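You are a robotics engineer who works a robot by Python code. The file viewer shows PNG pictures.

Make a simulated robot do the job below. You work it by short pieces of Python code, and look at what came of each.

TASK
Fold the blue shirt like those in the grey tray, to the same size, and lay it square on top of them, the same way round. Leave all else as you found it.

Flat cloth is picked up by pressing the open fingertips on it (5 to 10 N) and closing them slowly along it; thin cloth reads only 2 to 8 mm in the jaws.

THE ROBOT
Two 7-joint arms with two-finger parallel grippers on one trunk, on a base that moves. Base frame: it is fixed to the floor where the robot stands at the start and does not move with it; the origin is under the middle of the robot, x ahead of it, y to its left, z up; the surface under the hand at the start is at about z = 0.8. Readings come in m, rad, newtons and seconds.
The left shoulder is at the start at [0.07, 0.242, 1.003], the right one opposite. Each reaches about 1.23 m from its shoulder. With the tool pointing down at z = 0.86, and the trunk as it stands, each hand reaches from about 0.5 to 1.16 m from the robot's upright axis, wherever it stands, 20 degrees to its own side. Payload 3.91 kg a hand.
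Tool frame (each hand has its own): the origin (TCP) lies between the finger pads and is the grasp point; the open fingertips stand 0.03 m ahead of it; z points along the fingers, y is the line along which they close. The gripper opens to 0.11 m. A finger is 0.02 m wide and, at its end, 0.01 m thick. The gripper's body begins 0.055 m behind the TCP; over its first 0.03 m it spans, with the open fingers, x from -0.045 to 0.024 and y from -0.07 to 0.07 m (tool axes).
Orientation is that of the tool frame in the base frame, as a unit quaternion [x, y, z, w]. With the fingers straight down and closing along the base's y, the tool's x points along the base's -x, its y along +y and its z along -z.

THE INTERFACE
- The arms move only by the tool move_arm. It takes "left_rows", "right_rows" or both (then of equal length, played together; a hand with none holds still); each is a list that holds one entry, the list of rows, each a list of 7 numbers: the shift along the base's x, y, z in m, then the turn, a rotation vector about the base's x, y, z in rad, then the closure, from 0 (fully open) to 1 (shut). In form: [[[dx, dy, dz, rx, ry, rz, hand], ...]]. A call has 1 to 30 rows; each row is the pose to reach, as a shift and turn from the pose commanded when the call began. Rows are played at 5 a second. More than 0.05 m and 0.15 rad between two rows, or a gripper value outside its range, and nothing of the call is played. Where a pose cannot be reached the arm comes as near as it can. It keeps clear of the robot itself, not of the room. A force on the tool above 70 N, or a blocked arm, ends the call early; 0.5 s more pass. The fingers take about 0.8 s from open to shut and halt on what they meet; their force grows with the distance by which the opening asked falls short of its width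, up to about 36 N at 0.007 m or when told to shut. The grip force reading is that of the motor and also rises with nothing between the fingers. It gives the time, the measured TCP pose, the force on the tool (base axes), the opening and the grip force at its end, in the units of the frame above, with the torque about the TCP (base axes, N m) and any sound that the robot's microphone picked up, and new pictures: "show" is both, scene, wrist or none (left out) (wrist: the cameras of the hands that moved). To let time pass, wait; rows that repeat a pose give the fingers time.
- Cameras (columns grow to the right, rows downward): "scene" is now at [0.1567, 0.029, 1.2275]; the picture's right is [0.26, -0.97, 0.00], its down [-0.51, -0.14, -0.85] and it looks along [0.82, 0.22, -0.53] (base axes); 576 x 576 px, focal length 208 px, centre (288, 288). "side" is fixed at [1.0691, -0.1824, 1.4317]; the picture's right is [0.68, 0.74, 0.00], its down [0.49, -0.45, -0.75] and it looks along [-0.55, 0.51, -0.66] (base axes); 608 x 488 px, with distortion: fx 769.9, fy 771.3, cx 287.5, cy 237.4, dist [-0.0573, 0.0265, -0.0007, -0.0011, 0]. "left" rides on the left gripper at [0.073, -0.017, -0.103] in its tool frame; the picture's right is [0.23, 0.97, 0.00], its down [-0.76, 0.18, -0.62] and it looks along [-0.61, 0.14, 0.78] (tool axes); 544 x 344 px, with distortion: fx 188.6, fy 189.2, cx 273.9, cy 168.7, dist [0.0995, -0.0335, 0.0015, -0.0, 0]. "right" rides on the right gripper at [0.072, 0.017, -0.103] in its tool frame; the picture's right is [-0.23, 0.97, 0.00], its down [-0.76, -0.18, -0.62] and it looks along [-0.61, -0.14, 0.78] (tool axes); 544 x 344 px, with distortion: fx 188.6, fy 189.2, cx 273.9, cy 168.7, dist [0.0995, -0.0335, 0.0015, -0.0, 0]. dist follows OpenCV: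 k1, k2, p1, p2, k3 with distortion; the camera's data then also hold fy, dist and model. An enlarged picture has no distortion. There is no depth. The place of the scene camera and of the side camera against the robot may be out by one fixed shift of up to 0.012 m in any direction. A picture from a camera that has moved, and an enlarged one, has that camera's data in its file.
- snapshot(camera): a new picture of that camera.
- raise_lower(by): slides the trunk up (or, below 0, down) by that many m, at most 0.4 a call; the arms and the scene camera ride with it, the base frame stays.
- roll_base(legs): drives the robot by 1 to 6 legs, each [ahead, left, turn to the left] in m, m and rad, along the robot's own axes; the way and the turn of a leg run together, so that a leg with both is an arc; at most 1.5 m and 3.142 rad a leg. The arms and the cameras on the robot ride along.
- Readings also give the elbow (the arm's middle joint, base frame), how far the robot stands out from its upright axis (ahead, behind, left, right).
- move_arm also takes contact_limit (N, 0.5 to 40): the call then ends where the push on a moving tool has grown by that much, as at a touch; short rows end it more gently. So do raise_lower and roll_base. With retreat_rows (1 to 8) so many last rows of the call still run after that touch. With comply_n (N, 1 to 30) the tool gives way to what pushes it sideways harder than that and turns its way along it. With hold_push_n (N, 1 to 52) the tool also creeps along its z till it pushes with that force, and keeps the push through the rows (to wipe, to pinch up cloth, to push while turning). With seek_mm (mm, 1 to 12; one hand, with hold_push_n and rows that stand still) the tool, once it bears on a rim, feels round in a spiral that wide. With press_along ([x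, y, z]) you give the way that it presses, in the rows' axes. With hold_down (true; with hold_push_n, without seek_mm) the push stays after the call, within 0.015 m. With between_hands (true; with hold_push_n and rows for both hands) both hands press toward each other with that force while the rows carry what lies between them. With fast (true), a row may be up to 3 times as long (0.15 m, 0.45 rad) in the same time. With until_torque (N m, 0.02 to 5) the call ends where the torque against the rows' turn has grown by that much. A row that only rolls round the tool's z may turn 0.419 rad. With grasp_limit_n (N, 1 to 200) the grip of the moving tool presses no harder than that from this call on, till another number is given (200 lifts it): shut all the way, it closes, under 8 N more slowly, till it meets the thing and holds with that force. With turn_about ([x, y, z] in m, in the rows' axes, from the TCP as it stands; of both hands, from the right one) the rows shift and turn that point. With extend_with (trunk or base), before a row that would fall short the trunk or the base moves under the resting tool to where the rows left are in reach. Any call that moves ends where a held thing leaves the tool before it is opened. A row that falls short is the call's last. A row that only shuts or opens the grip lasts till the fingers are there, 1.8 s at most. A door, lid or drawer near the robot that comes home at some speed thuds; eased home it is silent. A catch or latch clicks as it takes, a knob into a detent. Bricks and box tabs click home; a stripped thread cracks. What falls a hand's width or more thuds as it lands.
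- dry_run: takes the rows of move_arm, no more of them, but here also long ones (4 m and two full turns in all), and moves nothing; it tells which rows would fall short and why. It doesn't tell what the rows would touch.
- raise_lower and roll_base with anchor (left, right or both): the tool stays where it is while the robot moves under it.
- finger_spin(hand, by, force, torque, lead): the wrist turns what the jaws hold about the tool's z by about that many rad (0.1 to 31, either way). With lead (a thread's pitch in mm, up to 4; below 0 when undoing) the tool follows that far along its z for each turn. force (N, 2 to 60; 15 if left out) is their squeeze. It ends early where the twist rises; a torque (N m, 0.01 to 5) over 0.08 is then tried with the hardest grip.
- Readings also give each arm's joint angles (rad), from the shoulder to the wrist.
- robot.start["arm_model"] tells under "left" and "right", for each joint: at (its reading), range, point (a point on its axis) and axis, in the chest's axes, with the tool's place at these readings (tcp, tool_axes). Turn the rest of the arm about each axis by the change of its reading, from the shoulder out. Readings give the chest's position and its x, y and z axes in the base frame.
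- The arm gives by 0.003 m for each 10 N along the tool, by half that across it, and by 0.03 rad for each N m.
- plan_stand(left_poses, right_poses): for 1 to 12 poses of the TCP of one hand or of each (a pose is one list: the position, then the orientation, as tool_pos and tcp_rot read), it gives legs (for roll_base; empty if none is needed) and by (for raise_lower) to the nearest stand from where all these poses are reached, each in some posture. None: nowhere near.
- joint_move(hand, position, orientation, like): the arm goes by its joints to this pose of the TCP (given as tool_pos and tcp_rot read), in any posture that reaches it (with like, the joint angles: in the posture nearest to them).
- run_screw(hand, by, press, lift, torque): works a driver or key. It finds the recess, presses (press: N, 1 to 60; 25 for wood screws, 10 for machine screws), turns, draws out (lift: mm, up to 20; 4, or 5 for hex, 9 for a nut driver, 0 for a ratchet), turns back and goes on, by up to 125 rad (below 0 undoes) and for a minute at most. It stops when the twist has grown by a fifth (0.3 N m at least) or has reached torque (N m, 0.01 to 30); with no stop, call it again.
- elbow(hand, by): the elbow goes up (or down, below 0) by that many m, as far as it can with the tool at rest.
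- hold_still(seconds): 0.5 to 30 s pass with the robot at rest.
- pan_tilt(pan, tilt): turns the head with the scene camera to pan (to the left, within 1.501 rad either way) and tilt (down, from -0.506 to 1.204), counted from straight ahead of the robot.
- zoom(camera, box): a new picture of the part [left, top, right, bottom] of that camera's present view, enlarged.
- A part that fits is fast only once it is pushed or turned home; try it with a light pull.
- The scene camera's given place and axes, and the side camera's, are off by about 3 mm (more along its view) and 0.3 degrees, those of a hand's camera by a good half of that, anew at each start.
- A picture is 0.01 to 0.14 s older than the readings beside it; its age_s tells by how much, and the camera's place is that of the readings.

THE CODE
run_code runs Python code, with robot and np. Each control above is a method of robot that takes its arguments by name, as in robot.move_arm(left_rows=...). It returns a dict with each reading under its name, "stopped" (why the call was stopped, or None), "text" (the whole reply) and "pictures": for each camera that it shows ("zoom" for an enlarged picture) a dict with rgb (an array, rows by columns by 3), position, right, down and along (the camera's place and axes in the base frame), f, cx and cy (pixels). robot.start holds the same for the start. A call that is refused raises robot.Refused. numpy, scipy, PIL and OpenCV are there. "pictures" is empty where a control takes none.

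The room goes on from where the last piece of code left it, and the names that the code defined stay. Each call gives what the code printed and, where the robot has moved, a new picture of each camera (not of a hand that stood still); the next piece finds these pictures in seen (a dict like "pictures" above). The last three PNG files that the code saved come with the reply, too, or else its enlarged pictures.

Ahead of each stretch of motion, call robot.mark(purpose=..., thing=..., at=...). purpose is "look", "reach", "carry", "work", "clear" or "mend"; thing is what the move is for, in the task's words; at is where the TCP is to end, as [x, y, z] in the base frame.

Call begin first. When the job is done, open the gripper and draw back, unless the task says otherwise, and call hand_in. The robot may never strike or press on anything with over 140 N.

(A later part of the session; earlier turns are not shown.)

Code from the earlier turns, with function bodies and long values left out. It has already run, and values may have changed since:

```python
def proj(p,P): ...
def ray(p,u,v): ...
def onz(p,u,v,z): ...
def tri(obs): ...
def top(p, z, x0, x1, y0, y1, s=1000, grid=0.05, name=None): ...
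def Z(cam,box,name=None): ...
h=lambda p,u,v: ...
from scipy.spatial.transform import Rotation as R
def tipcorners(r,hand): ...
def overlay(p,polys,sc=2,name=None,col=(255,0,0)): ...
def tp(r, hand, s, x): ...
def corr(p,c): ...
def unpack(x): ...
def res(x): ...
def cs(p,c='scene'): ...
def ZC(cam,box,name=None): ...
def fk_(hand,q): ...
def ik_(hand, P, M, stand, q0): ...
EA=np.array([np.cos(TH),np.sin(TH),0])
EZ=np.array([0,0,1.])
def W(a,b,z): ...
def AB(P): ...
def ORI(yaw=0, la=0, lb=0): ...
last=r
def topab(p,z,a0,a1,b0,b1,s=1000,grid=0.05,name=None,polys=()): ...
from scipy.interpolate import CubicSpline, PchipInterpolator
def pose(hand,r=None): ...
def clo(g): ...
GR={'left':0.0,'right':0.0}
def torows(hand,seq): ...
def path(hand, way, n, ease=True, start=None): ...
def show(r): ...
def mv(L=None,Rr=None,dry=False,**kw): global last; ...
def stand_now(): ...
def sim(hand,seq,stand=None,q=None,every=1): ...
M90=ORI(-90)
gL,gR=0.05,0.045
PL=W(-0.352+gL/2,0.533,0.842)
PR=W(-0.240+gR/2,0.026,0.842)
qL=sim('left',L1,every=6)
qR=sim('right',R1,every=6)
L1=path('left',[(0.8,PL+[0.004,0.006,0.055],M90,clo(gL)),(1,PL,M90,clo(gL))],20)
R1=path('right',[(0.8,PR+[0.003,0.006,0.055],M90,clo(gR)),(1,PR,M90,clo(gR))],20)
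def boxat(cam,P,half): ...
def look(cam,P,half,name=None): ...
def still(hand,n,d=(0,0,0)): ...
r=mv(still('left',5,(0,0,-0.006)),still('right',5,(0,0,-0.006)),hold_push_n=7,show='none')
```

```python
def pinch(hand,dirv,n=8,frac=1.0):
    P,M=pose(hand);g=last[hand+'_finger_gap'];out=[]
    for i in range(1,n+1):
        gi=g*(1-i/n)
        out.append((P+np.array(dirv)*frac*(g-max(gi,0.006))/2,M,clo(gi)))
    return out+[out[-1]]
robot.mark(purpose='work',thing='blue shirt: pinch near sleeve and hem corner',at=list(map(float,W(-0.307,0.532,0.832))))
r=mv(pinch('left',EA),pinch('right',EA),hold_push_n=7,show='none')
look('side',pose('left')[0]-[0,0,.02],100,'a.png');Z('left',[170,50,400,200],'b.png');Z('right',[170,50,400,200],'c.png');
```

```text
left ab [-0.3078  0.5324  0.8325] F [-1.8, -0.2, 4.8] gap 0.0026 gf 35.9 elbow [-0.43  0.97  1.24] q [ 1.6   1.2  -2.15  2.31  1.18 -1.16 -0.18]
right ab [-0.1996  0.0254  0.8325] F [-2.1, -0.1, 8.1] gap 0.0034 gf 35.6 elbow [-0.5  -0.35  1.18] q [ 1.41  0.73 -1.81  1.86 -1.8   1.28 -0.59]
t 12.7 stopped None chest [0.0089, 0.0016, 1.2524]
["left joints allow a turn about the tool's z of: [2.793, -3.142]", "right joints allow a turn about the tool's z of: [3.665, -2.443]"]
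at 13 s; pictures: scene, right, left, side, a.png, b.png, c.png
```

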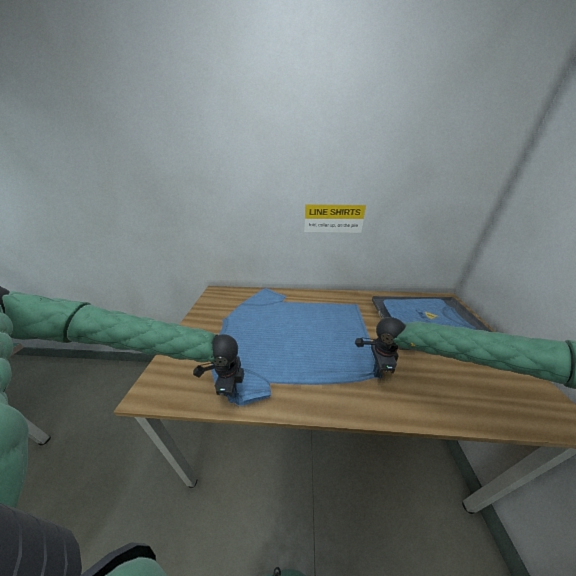

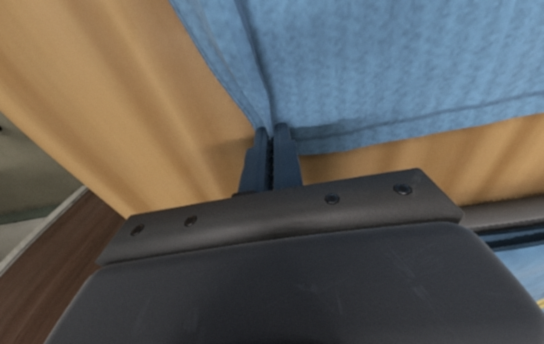

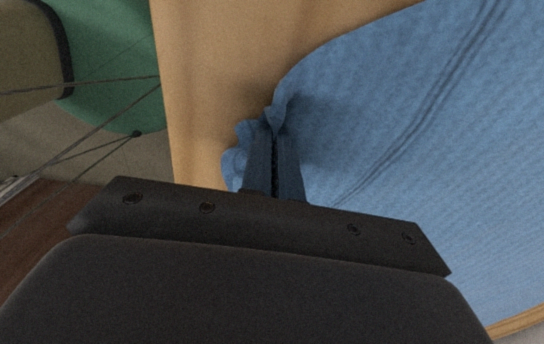

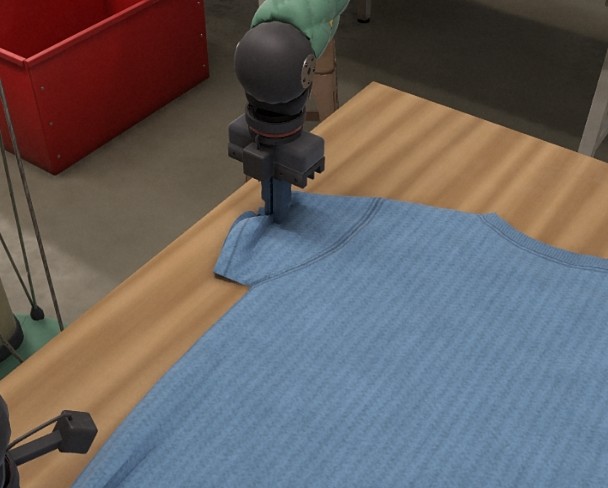

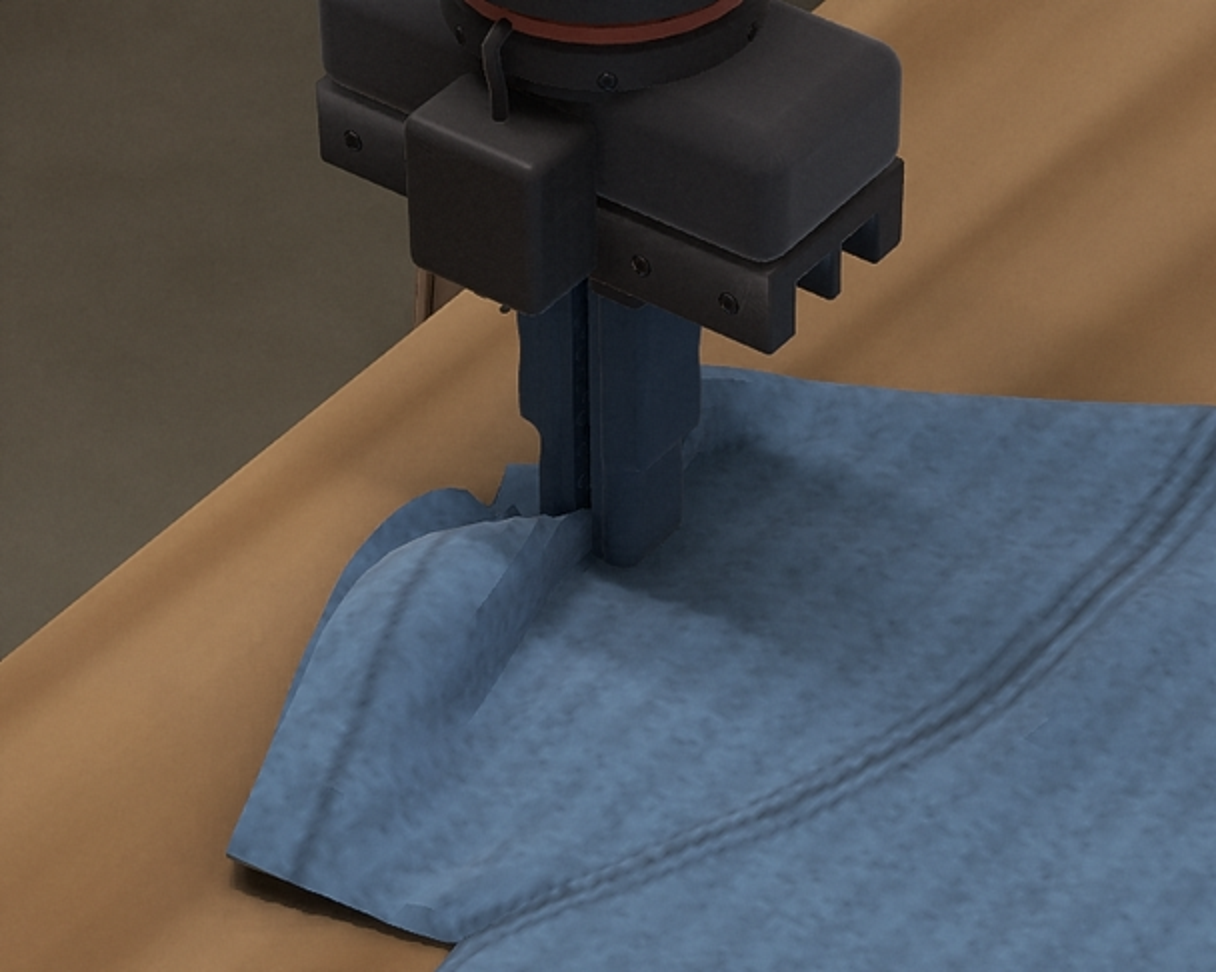

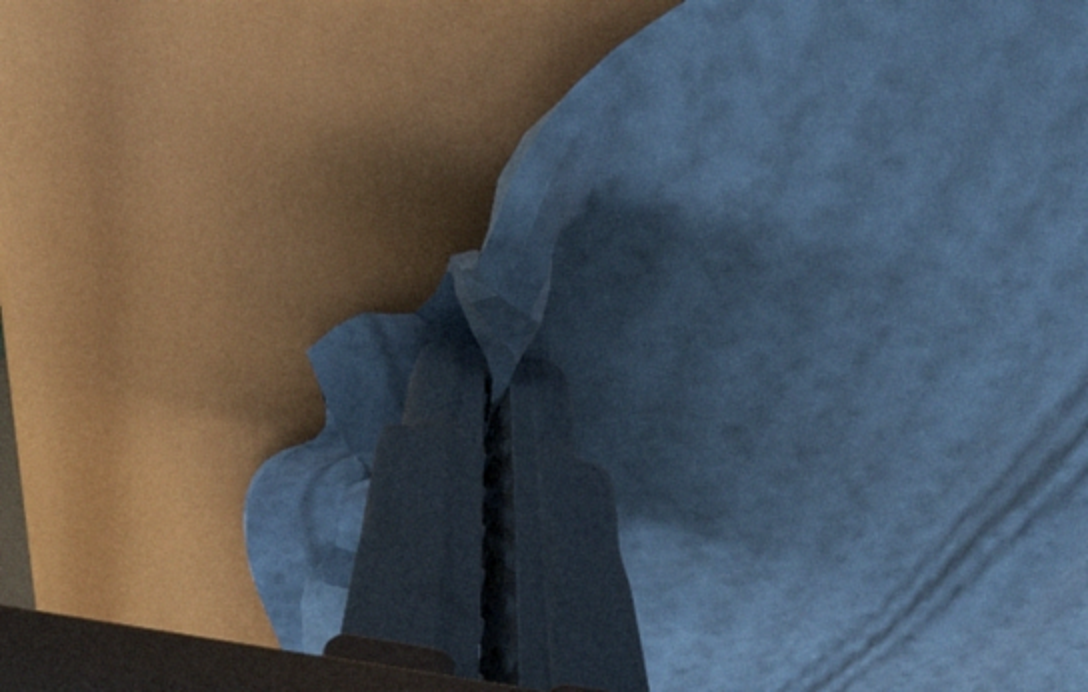

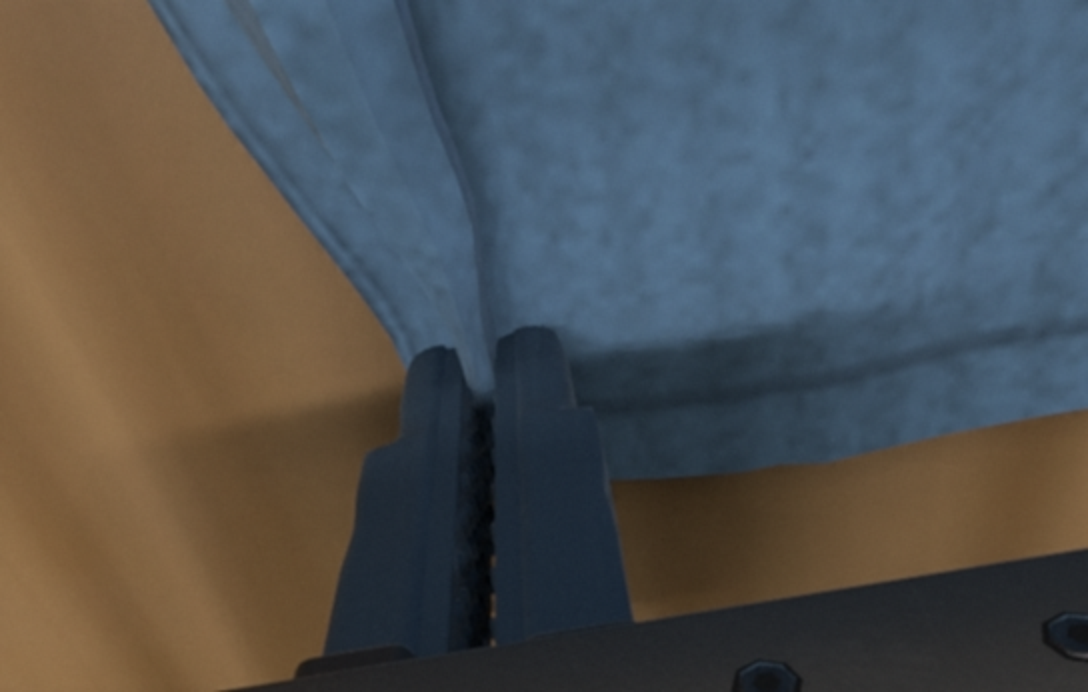

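```python
def tcp(tip,M): return tip-0.03*M[:,2]
def tip(hand): P,M=pose(hand);return P+0.03*M[:,2]
def arc(a0,a1,b0,b1,hh,z0,z1,lean0,lean1,phis,yaw=-90):
    out=[]
    for ph in phis:
        s=(1-np.cos(ph))/2;M=ORI(yaw,la=lean0+(lean1-lean0)*ph/np.pi)
        out.append((tcp(W(a0+(a1-a0)*s,b0+(b1-b0)*s,z0+(z1-z0)*ph/np.pi+hh*np.sin(ph)),M),M,1.0))
    return out
fl=lambda ph:arc(-0.308,0.016,0.532,0.532,0.135,0.803,0.820,0,35,ph)
fr=lambda ph:arc(-0.200,-0.090,0.0254,0.0254,0.044,0.803,0.818,0,35,ph)
ph=np.linspace(0,np.pi*0.55,11)[1:]
robot.mark(purpose='work',thing='blue shirt: fold the near side in',at=list(map(float,fl([np.pi])[0][0])))
r=mv(fl(ph),fr(ph),show='none')
look('scene',W(-0.15,0.3,0.85),110,'a.png');
```

```text
left ab [-0.1086  0.5317  0.9708] F [-0.2, -0.5, -0.5] gap 0.0025 gf 36.4 elbow [-0.36  0.91  1.3 ] q [ 1.76  1.02 -2.    1.82  1.87 -1.48 -0.64]
right ab [-0.1256  0.0249  0.878 ] F [-0.3, 0.3, -0.1] gap 0.0034 gf 36.2 elbow [-0.44 -0.29  1.19] q [ 1.46  0.58 -1.76  1.55 -1.44  1.56 -0.81]
t 15.9 stopped None chest [0.0135, 0.0023, 1.2514]
["left joints allow a turn about the tool's z of: [2.269, -3.665]", "right joints allow a turn about the tool's z of: [3.84, -2.094]"]
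at 16 s; pictures: scene, right, left, side, a.png
```

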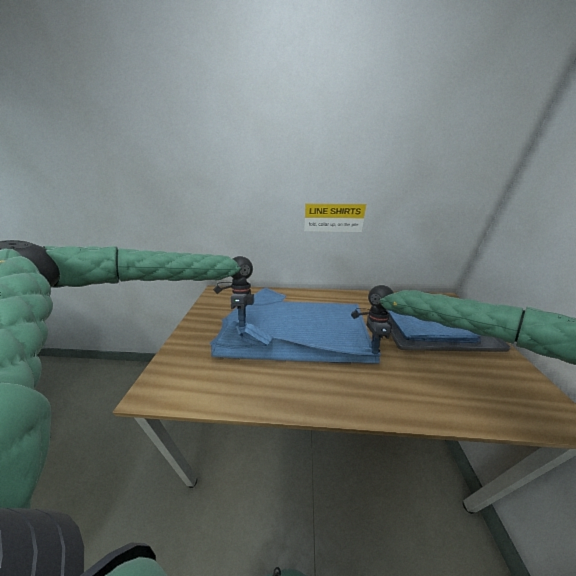

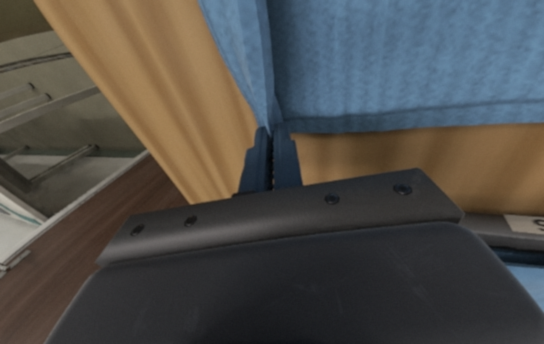

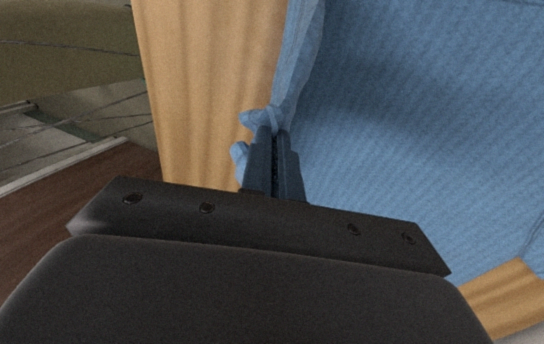

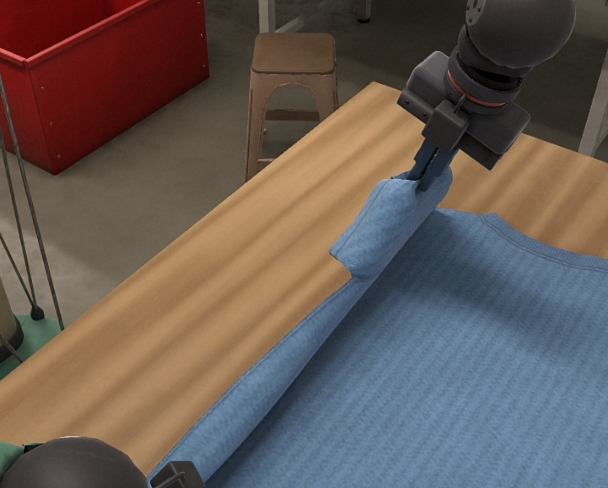

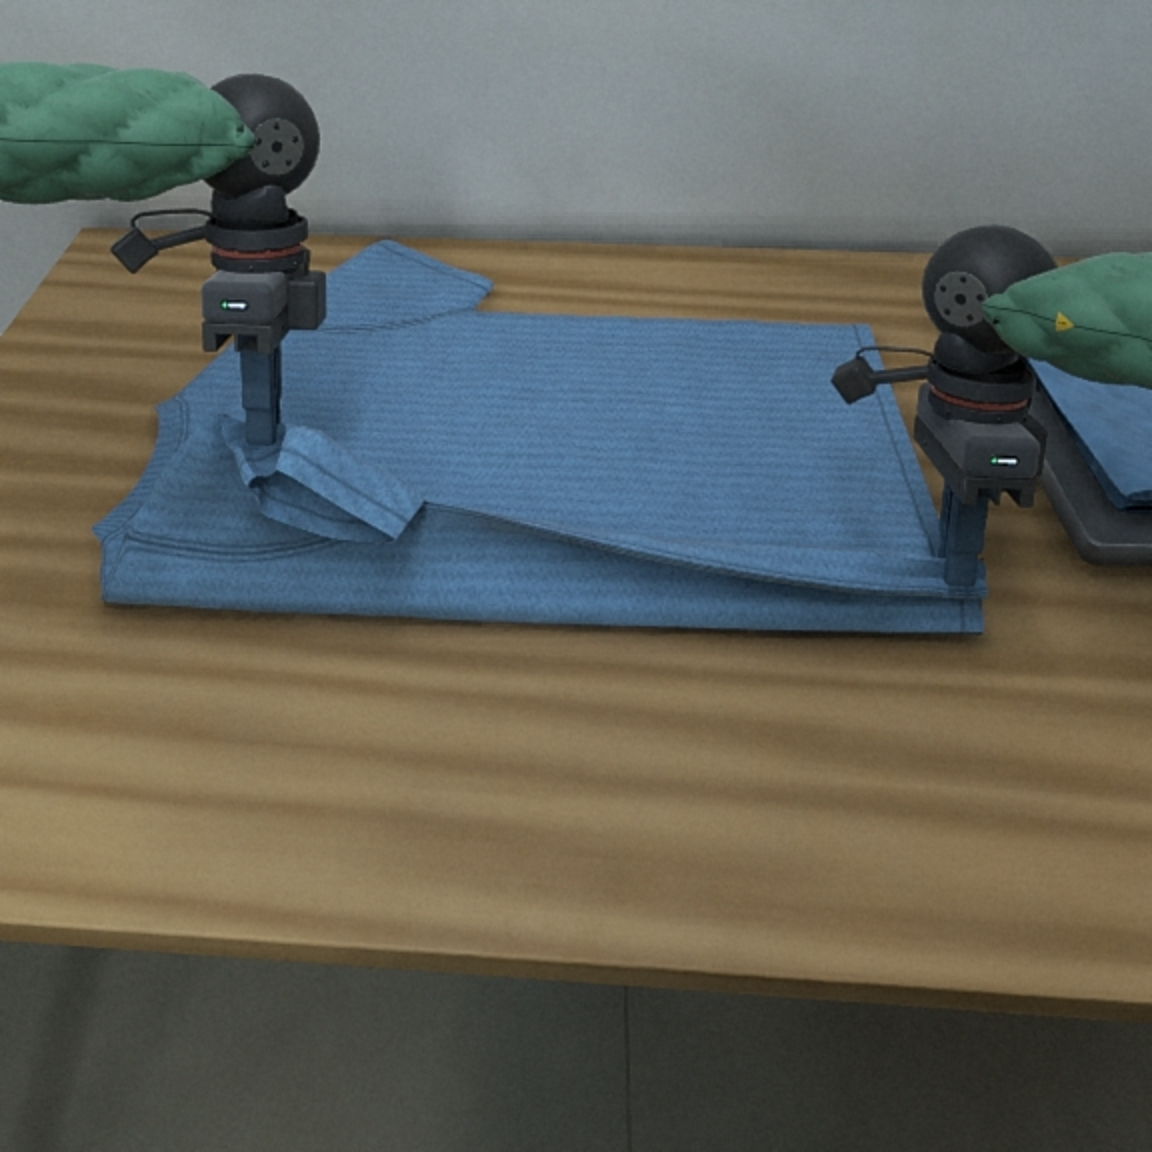

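```python
def arc2(base,phis,ph0,extra):
    out=[]
    for ph in phis:
        P,M,c=base([ph])[0];t=P+0.03*M[:,2]
        M2=ORI(-90,la=35*ph/np.pi+extra*(ph-ph0)/(np.pi-ph0));out.append((tcp(t,M2),M2,1.0))
    return out
ph=np.linspace(np.pi*0.55,np.pi,10)[1:]
L=arc2(fl,ph,np.pi*.55,10);Rr=arc2(fr,ph,np.pi*.55,10)
mv(L,Rr,dry=True)
r=mv(L,Rr,show='none')
p=look('scene',W(-0.1,0.33,0.82),105,'a.png');topab(p,0.808,-0.25,0.42,-0.1,0.8,s=1200,name='b.png');
```

```text
left_rows max step 0.026 0.054
right_rows max step 0.01 0.052
every row is in reach
left ab [0.0359 0.5319 0.8418] F [0.0, -0.3, 0.4] gap 0.0025 gf 36.0 elbow [-0.25  0.74  1.2 ] q [ 1.48  0.65 -2.    1.02  2.16 -1.8  -1.07]
right ab [-0.0696  0.0253  0.8406] F [-0.1, 0.1, -0.2] gap 0.0034 gf 35.6 elbow [-0.37 -0.18  1.16] q [ 1.42  0.32 -1.86  1.04 -1.15  1.89 -1.05]
t 18.8 stopped None chest [0.0151, 0.0024, 1.2517]
["left joints allow a turn about the tool's z of: [1.92, -4.189]", "right joints allow a turn about the tool's z of: [4.189, -1.92]"]
at 19 s; pictures: scene, right, left, side, a.png, b.png
```

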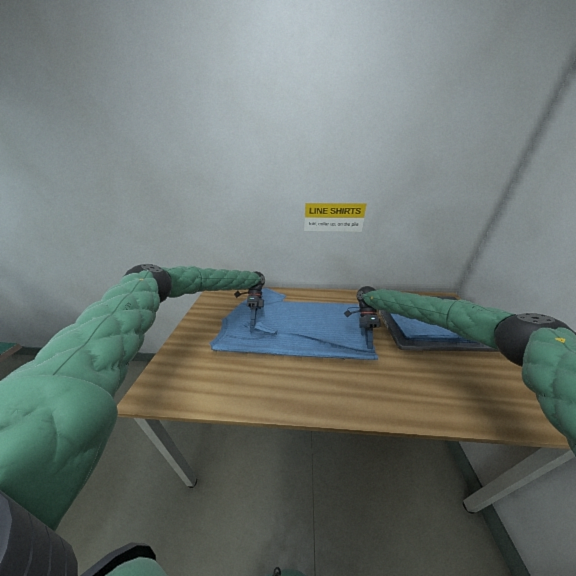

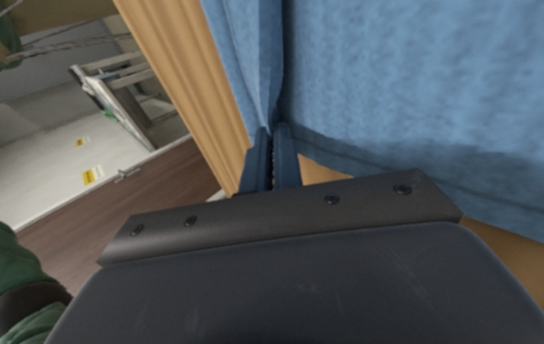

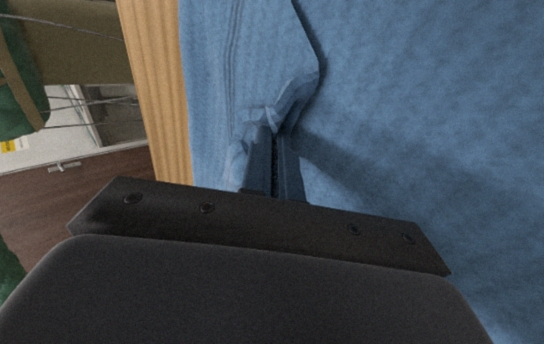

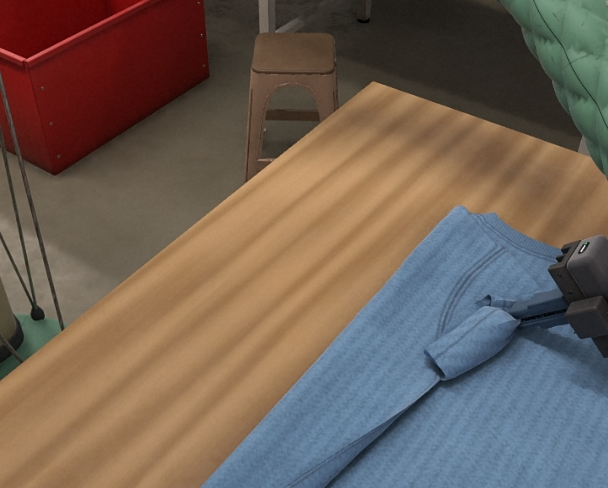

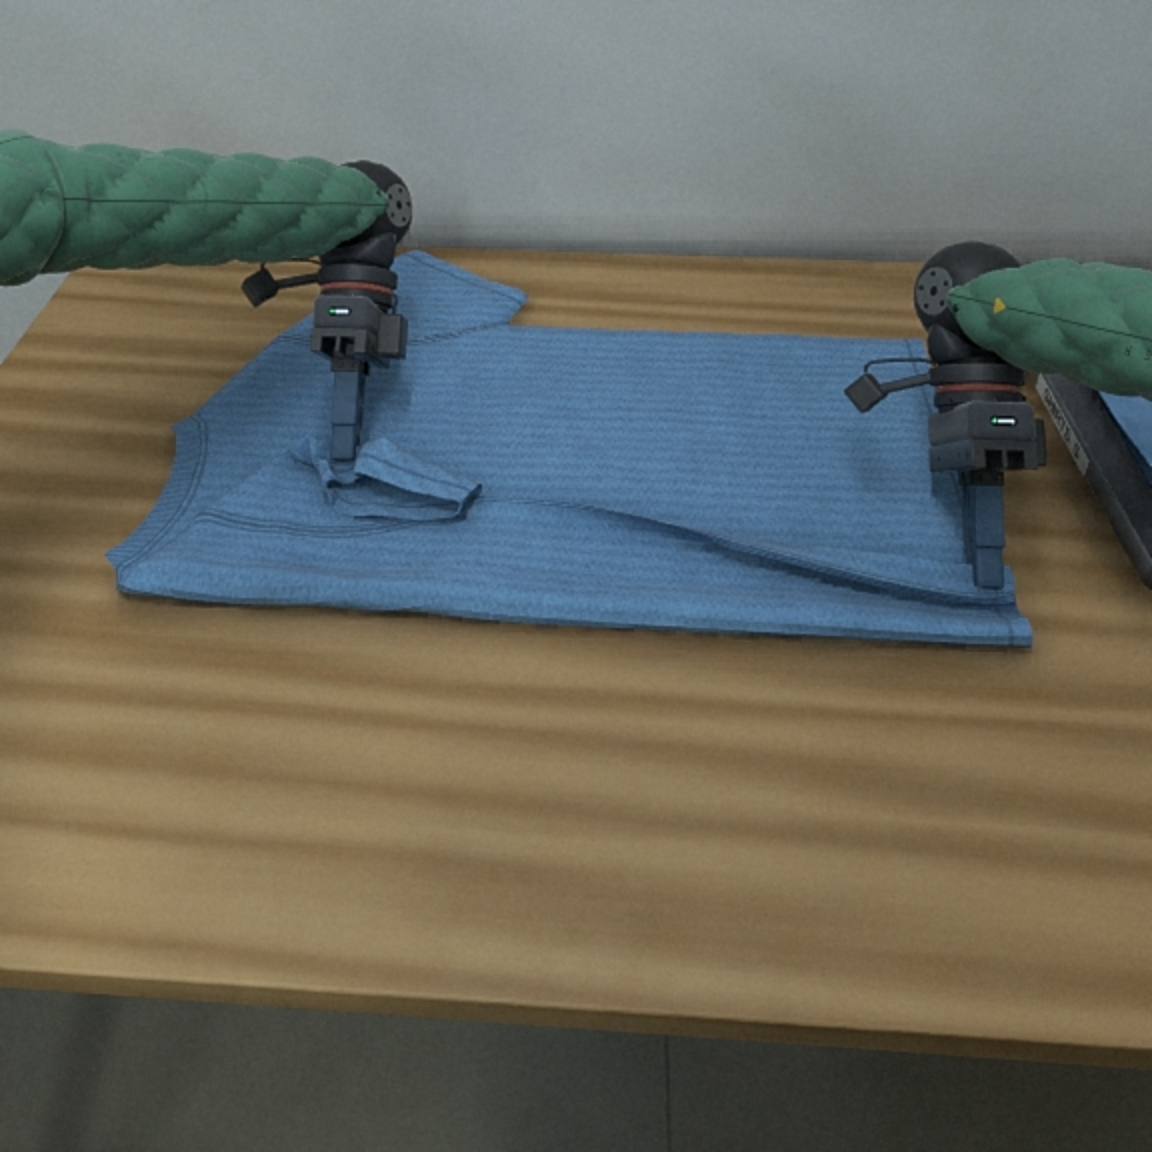

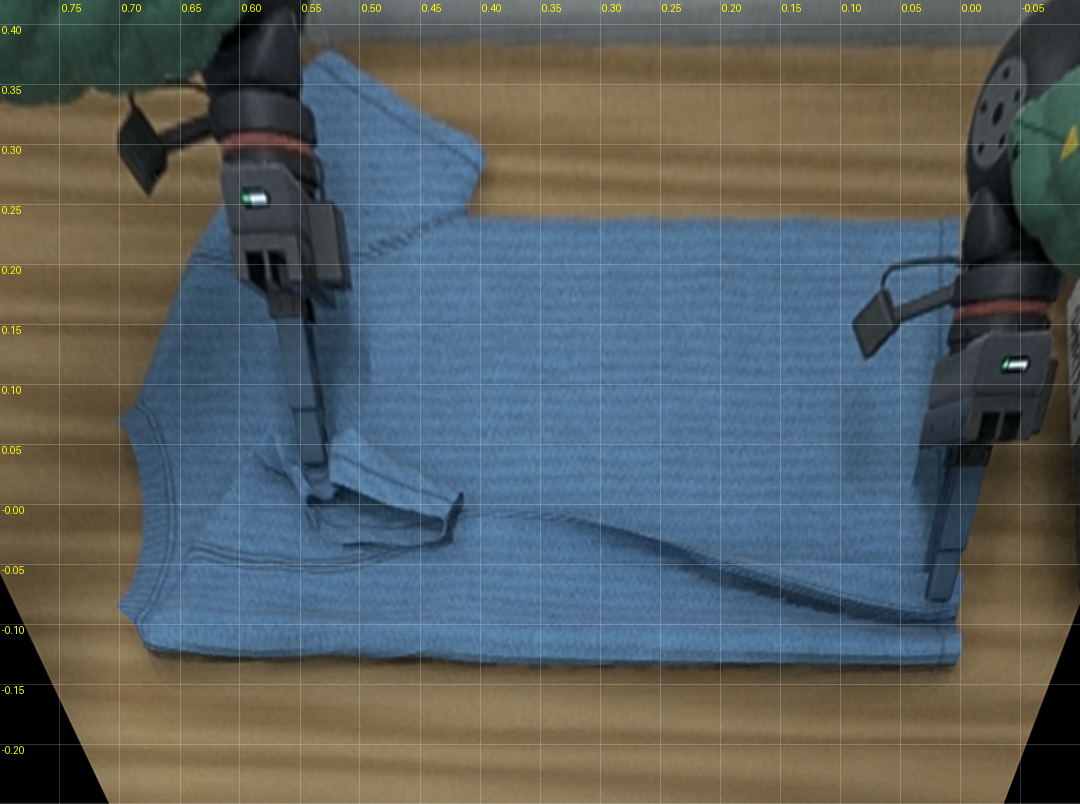

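```python
sdp=cs(seen['side'],'side')
topab(sdp,0.808,-0.2,0.15,0.15,0.8,s=1800,name='a.png')
topab(p,0.803,-0.2,0.3,-0.05,0.8,s=1400,name='b.png')
look('side',tip('left'),110,'c.png');
```

```text
at 19 s; pictures: a.png, b.png, c.png
```

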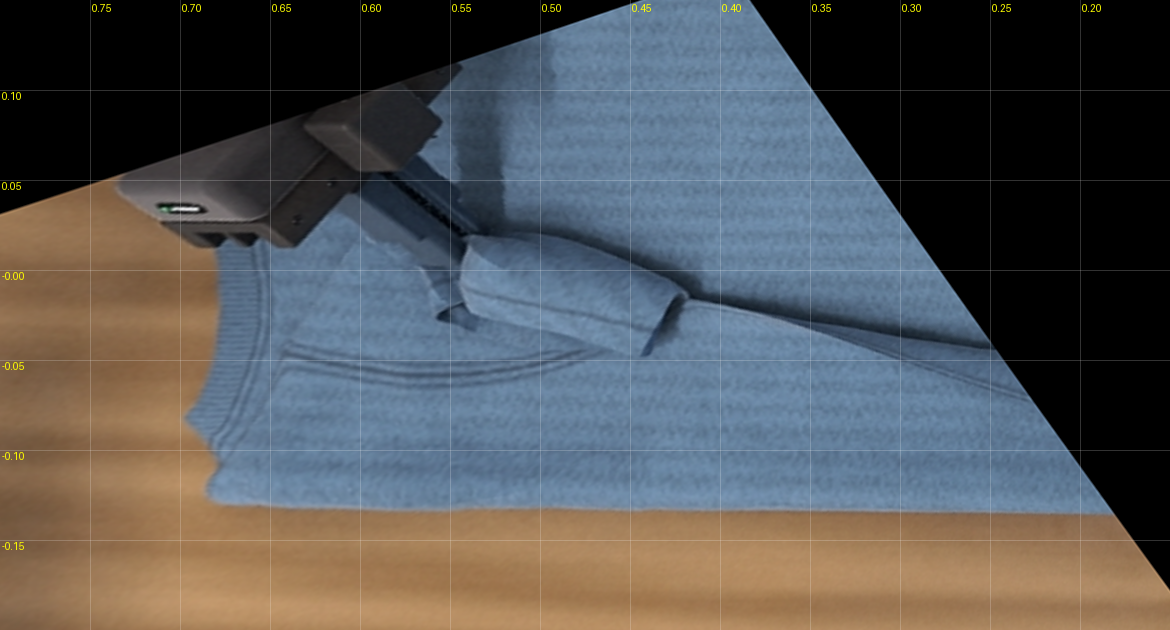

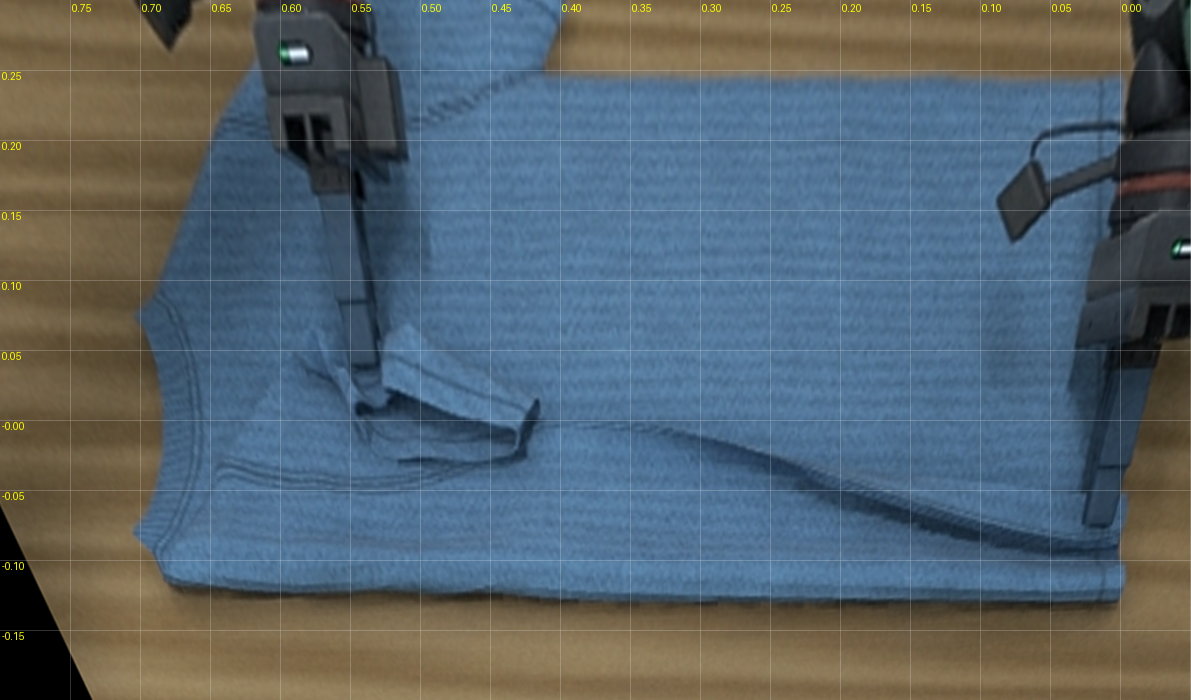

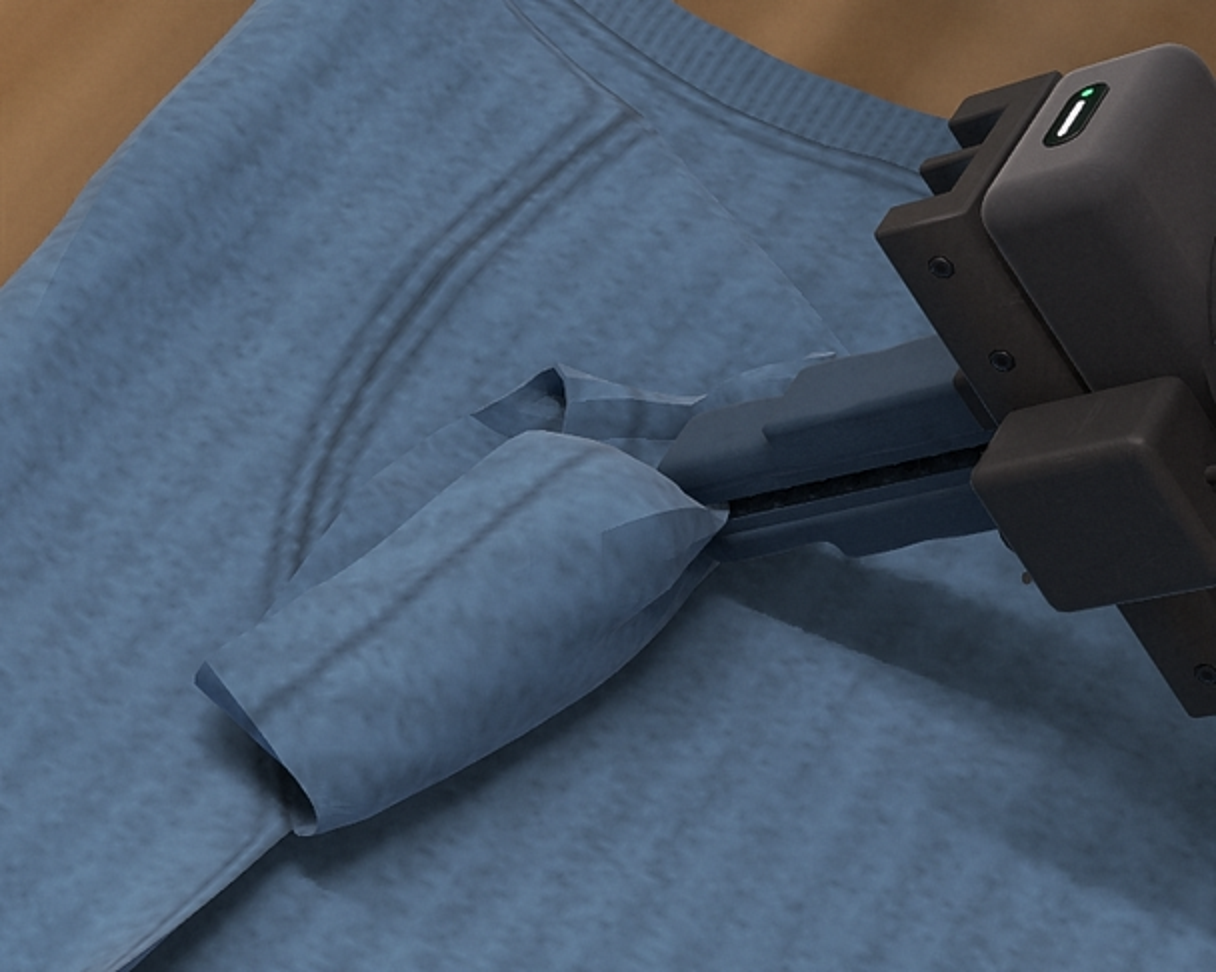

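```python
def release(hand,g,fw,n=3,m=5,up=0.0):
    # open with the lower finger staying put, then slide off along fw
    P,M=pose(hand);y=M[:,1]*np.sign(M[2,1]);out=[]
    for i in range(1,n+1):
        gi=0.003+(g-0.003)*i/n;out.append((P+y*(gi-0.003)/2,M,clo(gi)))
    P1=out[-1][0];out.append(out[-1])
    for i in range(1,m+1): out.append((P1+np.array(fw)*i/m+EZ*up*(i/m)**2,M,clo(g)))
    return out
L=release('left',0.022,EA*0.06,up=0.005);Rr=release('right',0.022,EA*0.06,up=0.005)
mv(L,Rr,dry=True)
robot.mark(purpose='clear',thing='blue shirt',at=list(map(float,L[-1][0])))
r=mv(L,Rr,show='none')
p=look('scene',W(-0.1,0.33,0.82),105,'a.png');topab(p,0.805,-0.25,0.42,-0.1,0.8,s=1200,name='b.png');
```

```text
left_rows max step 0.012 0.0
right_rows max step 0.012 0.0
every row is in reach
left ab [0.0905 0.5325 0.8527] F [-0.3, 0.0, 0.1] gap 0.0221 gf 0.1 elbow [-0.23  0.68  1.18] q [ 1.46  0.53 -1.99  0.76  2.15 -1.9  -1.19]
right ab [-0.0146  0.0255  0.8512] F [-0.1, -0.1, -0.1] gap 0.0224 gf 0.1 elbow [-0.34 -0.12  1.16] q [ 1.43  0.2  -1.89  0.79 -1.14  1.95 -1.18]
t 21.5 stopped None chest [0.0167, 0.0028, 1.251]
["left joints allow a turn about the tool's z of: [1.745, -4.363]", "right joints allow a turn about the tool's z of: [4.363, -1.745]"]
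at 21 s; pictures: scene, right, left, side, a.png, b.png
```

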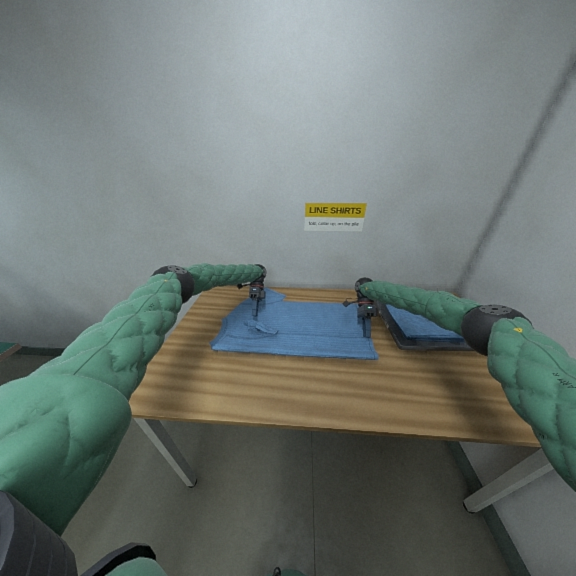

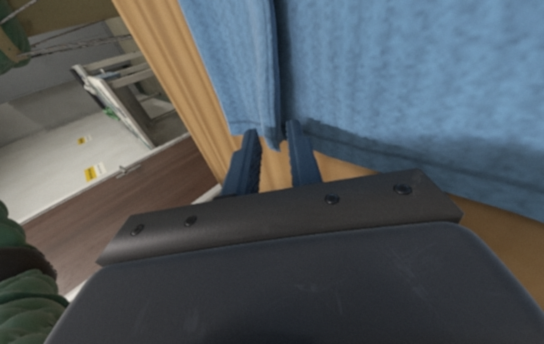

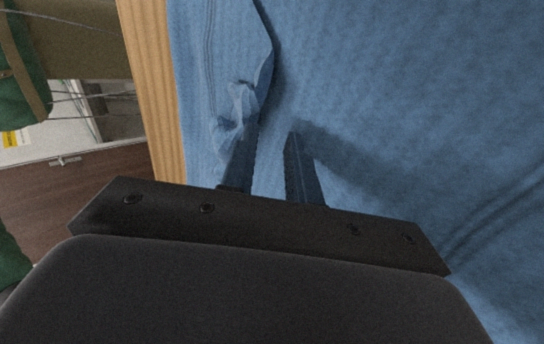

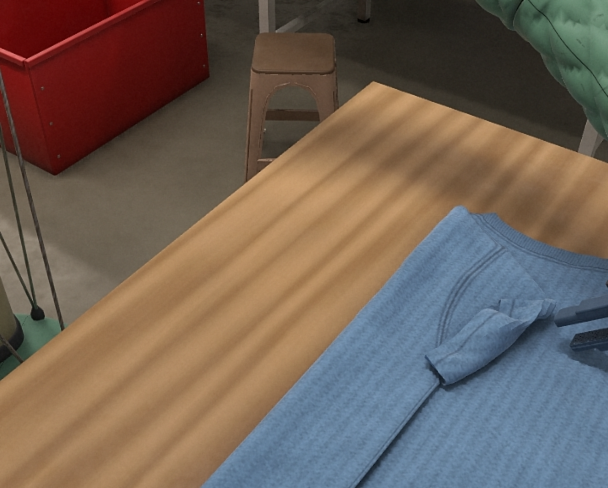

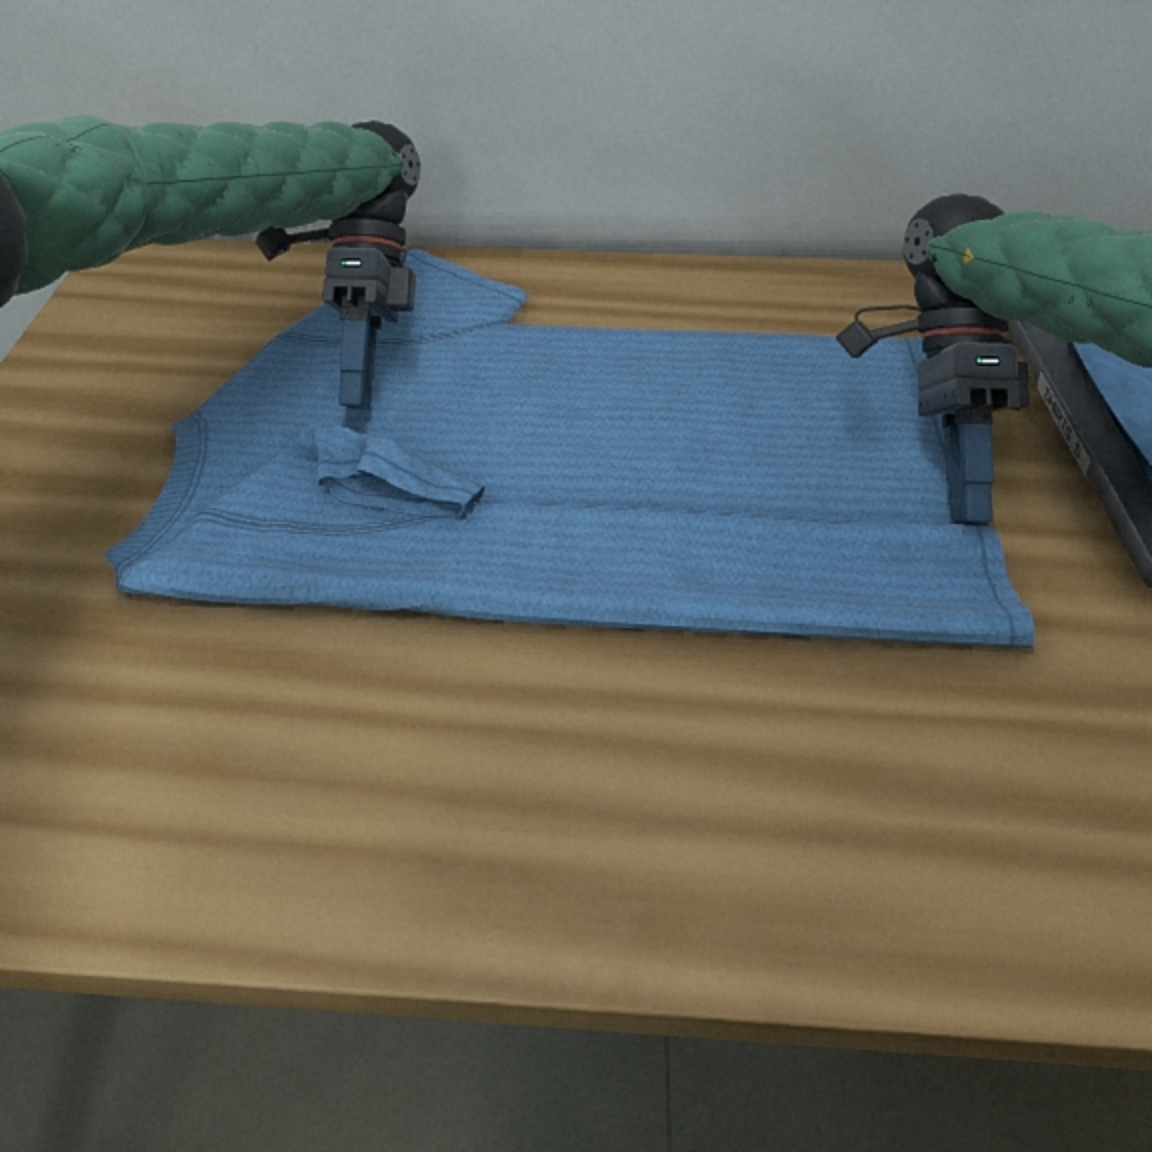

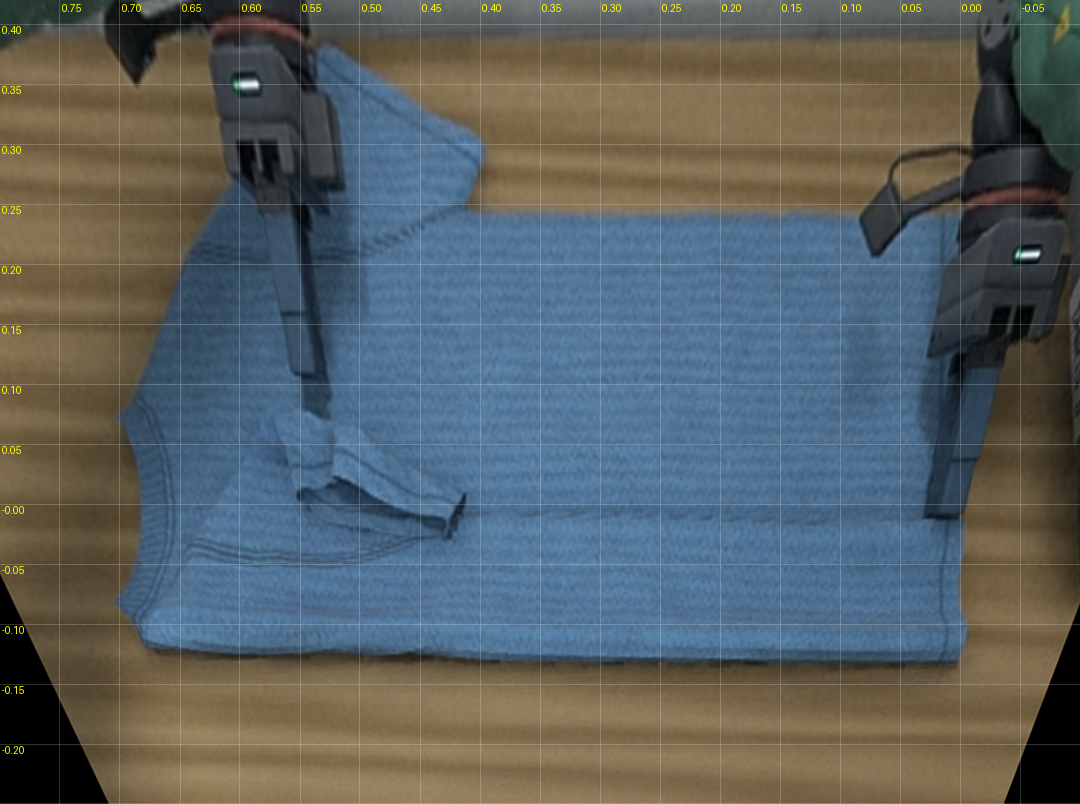

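```python
s1=look('side',W(0.0,0.5,0.815),90,'a.png');s2=look('scene',W(0.0,0.5,0.815),40,'b.png');s3=ZC('left',[170,0,400,190],'c.png')
```

```text
at 21 s; pictures: a.png, b.png, c.png
```

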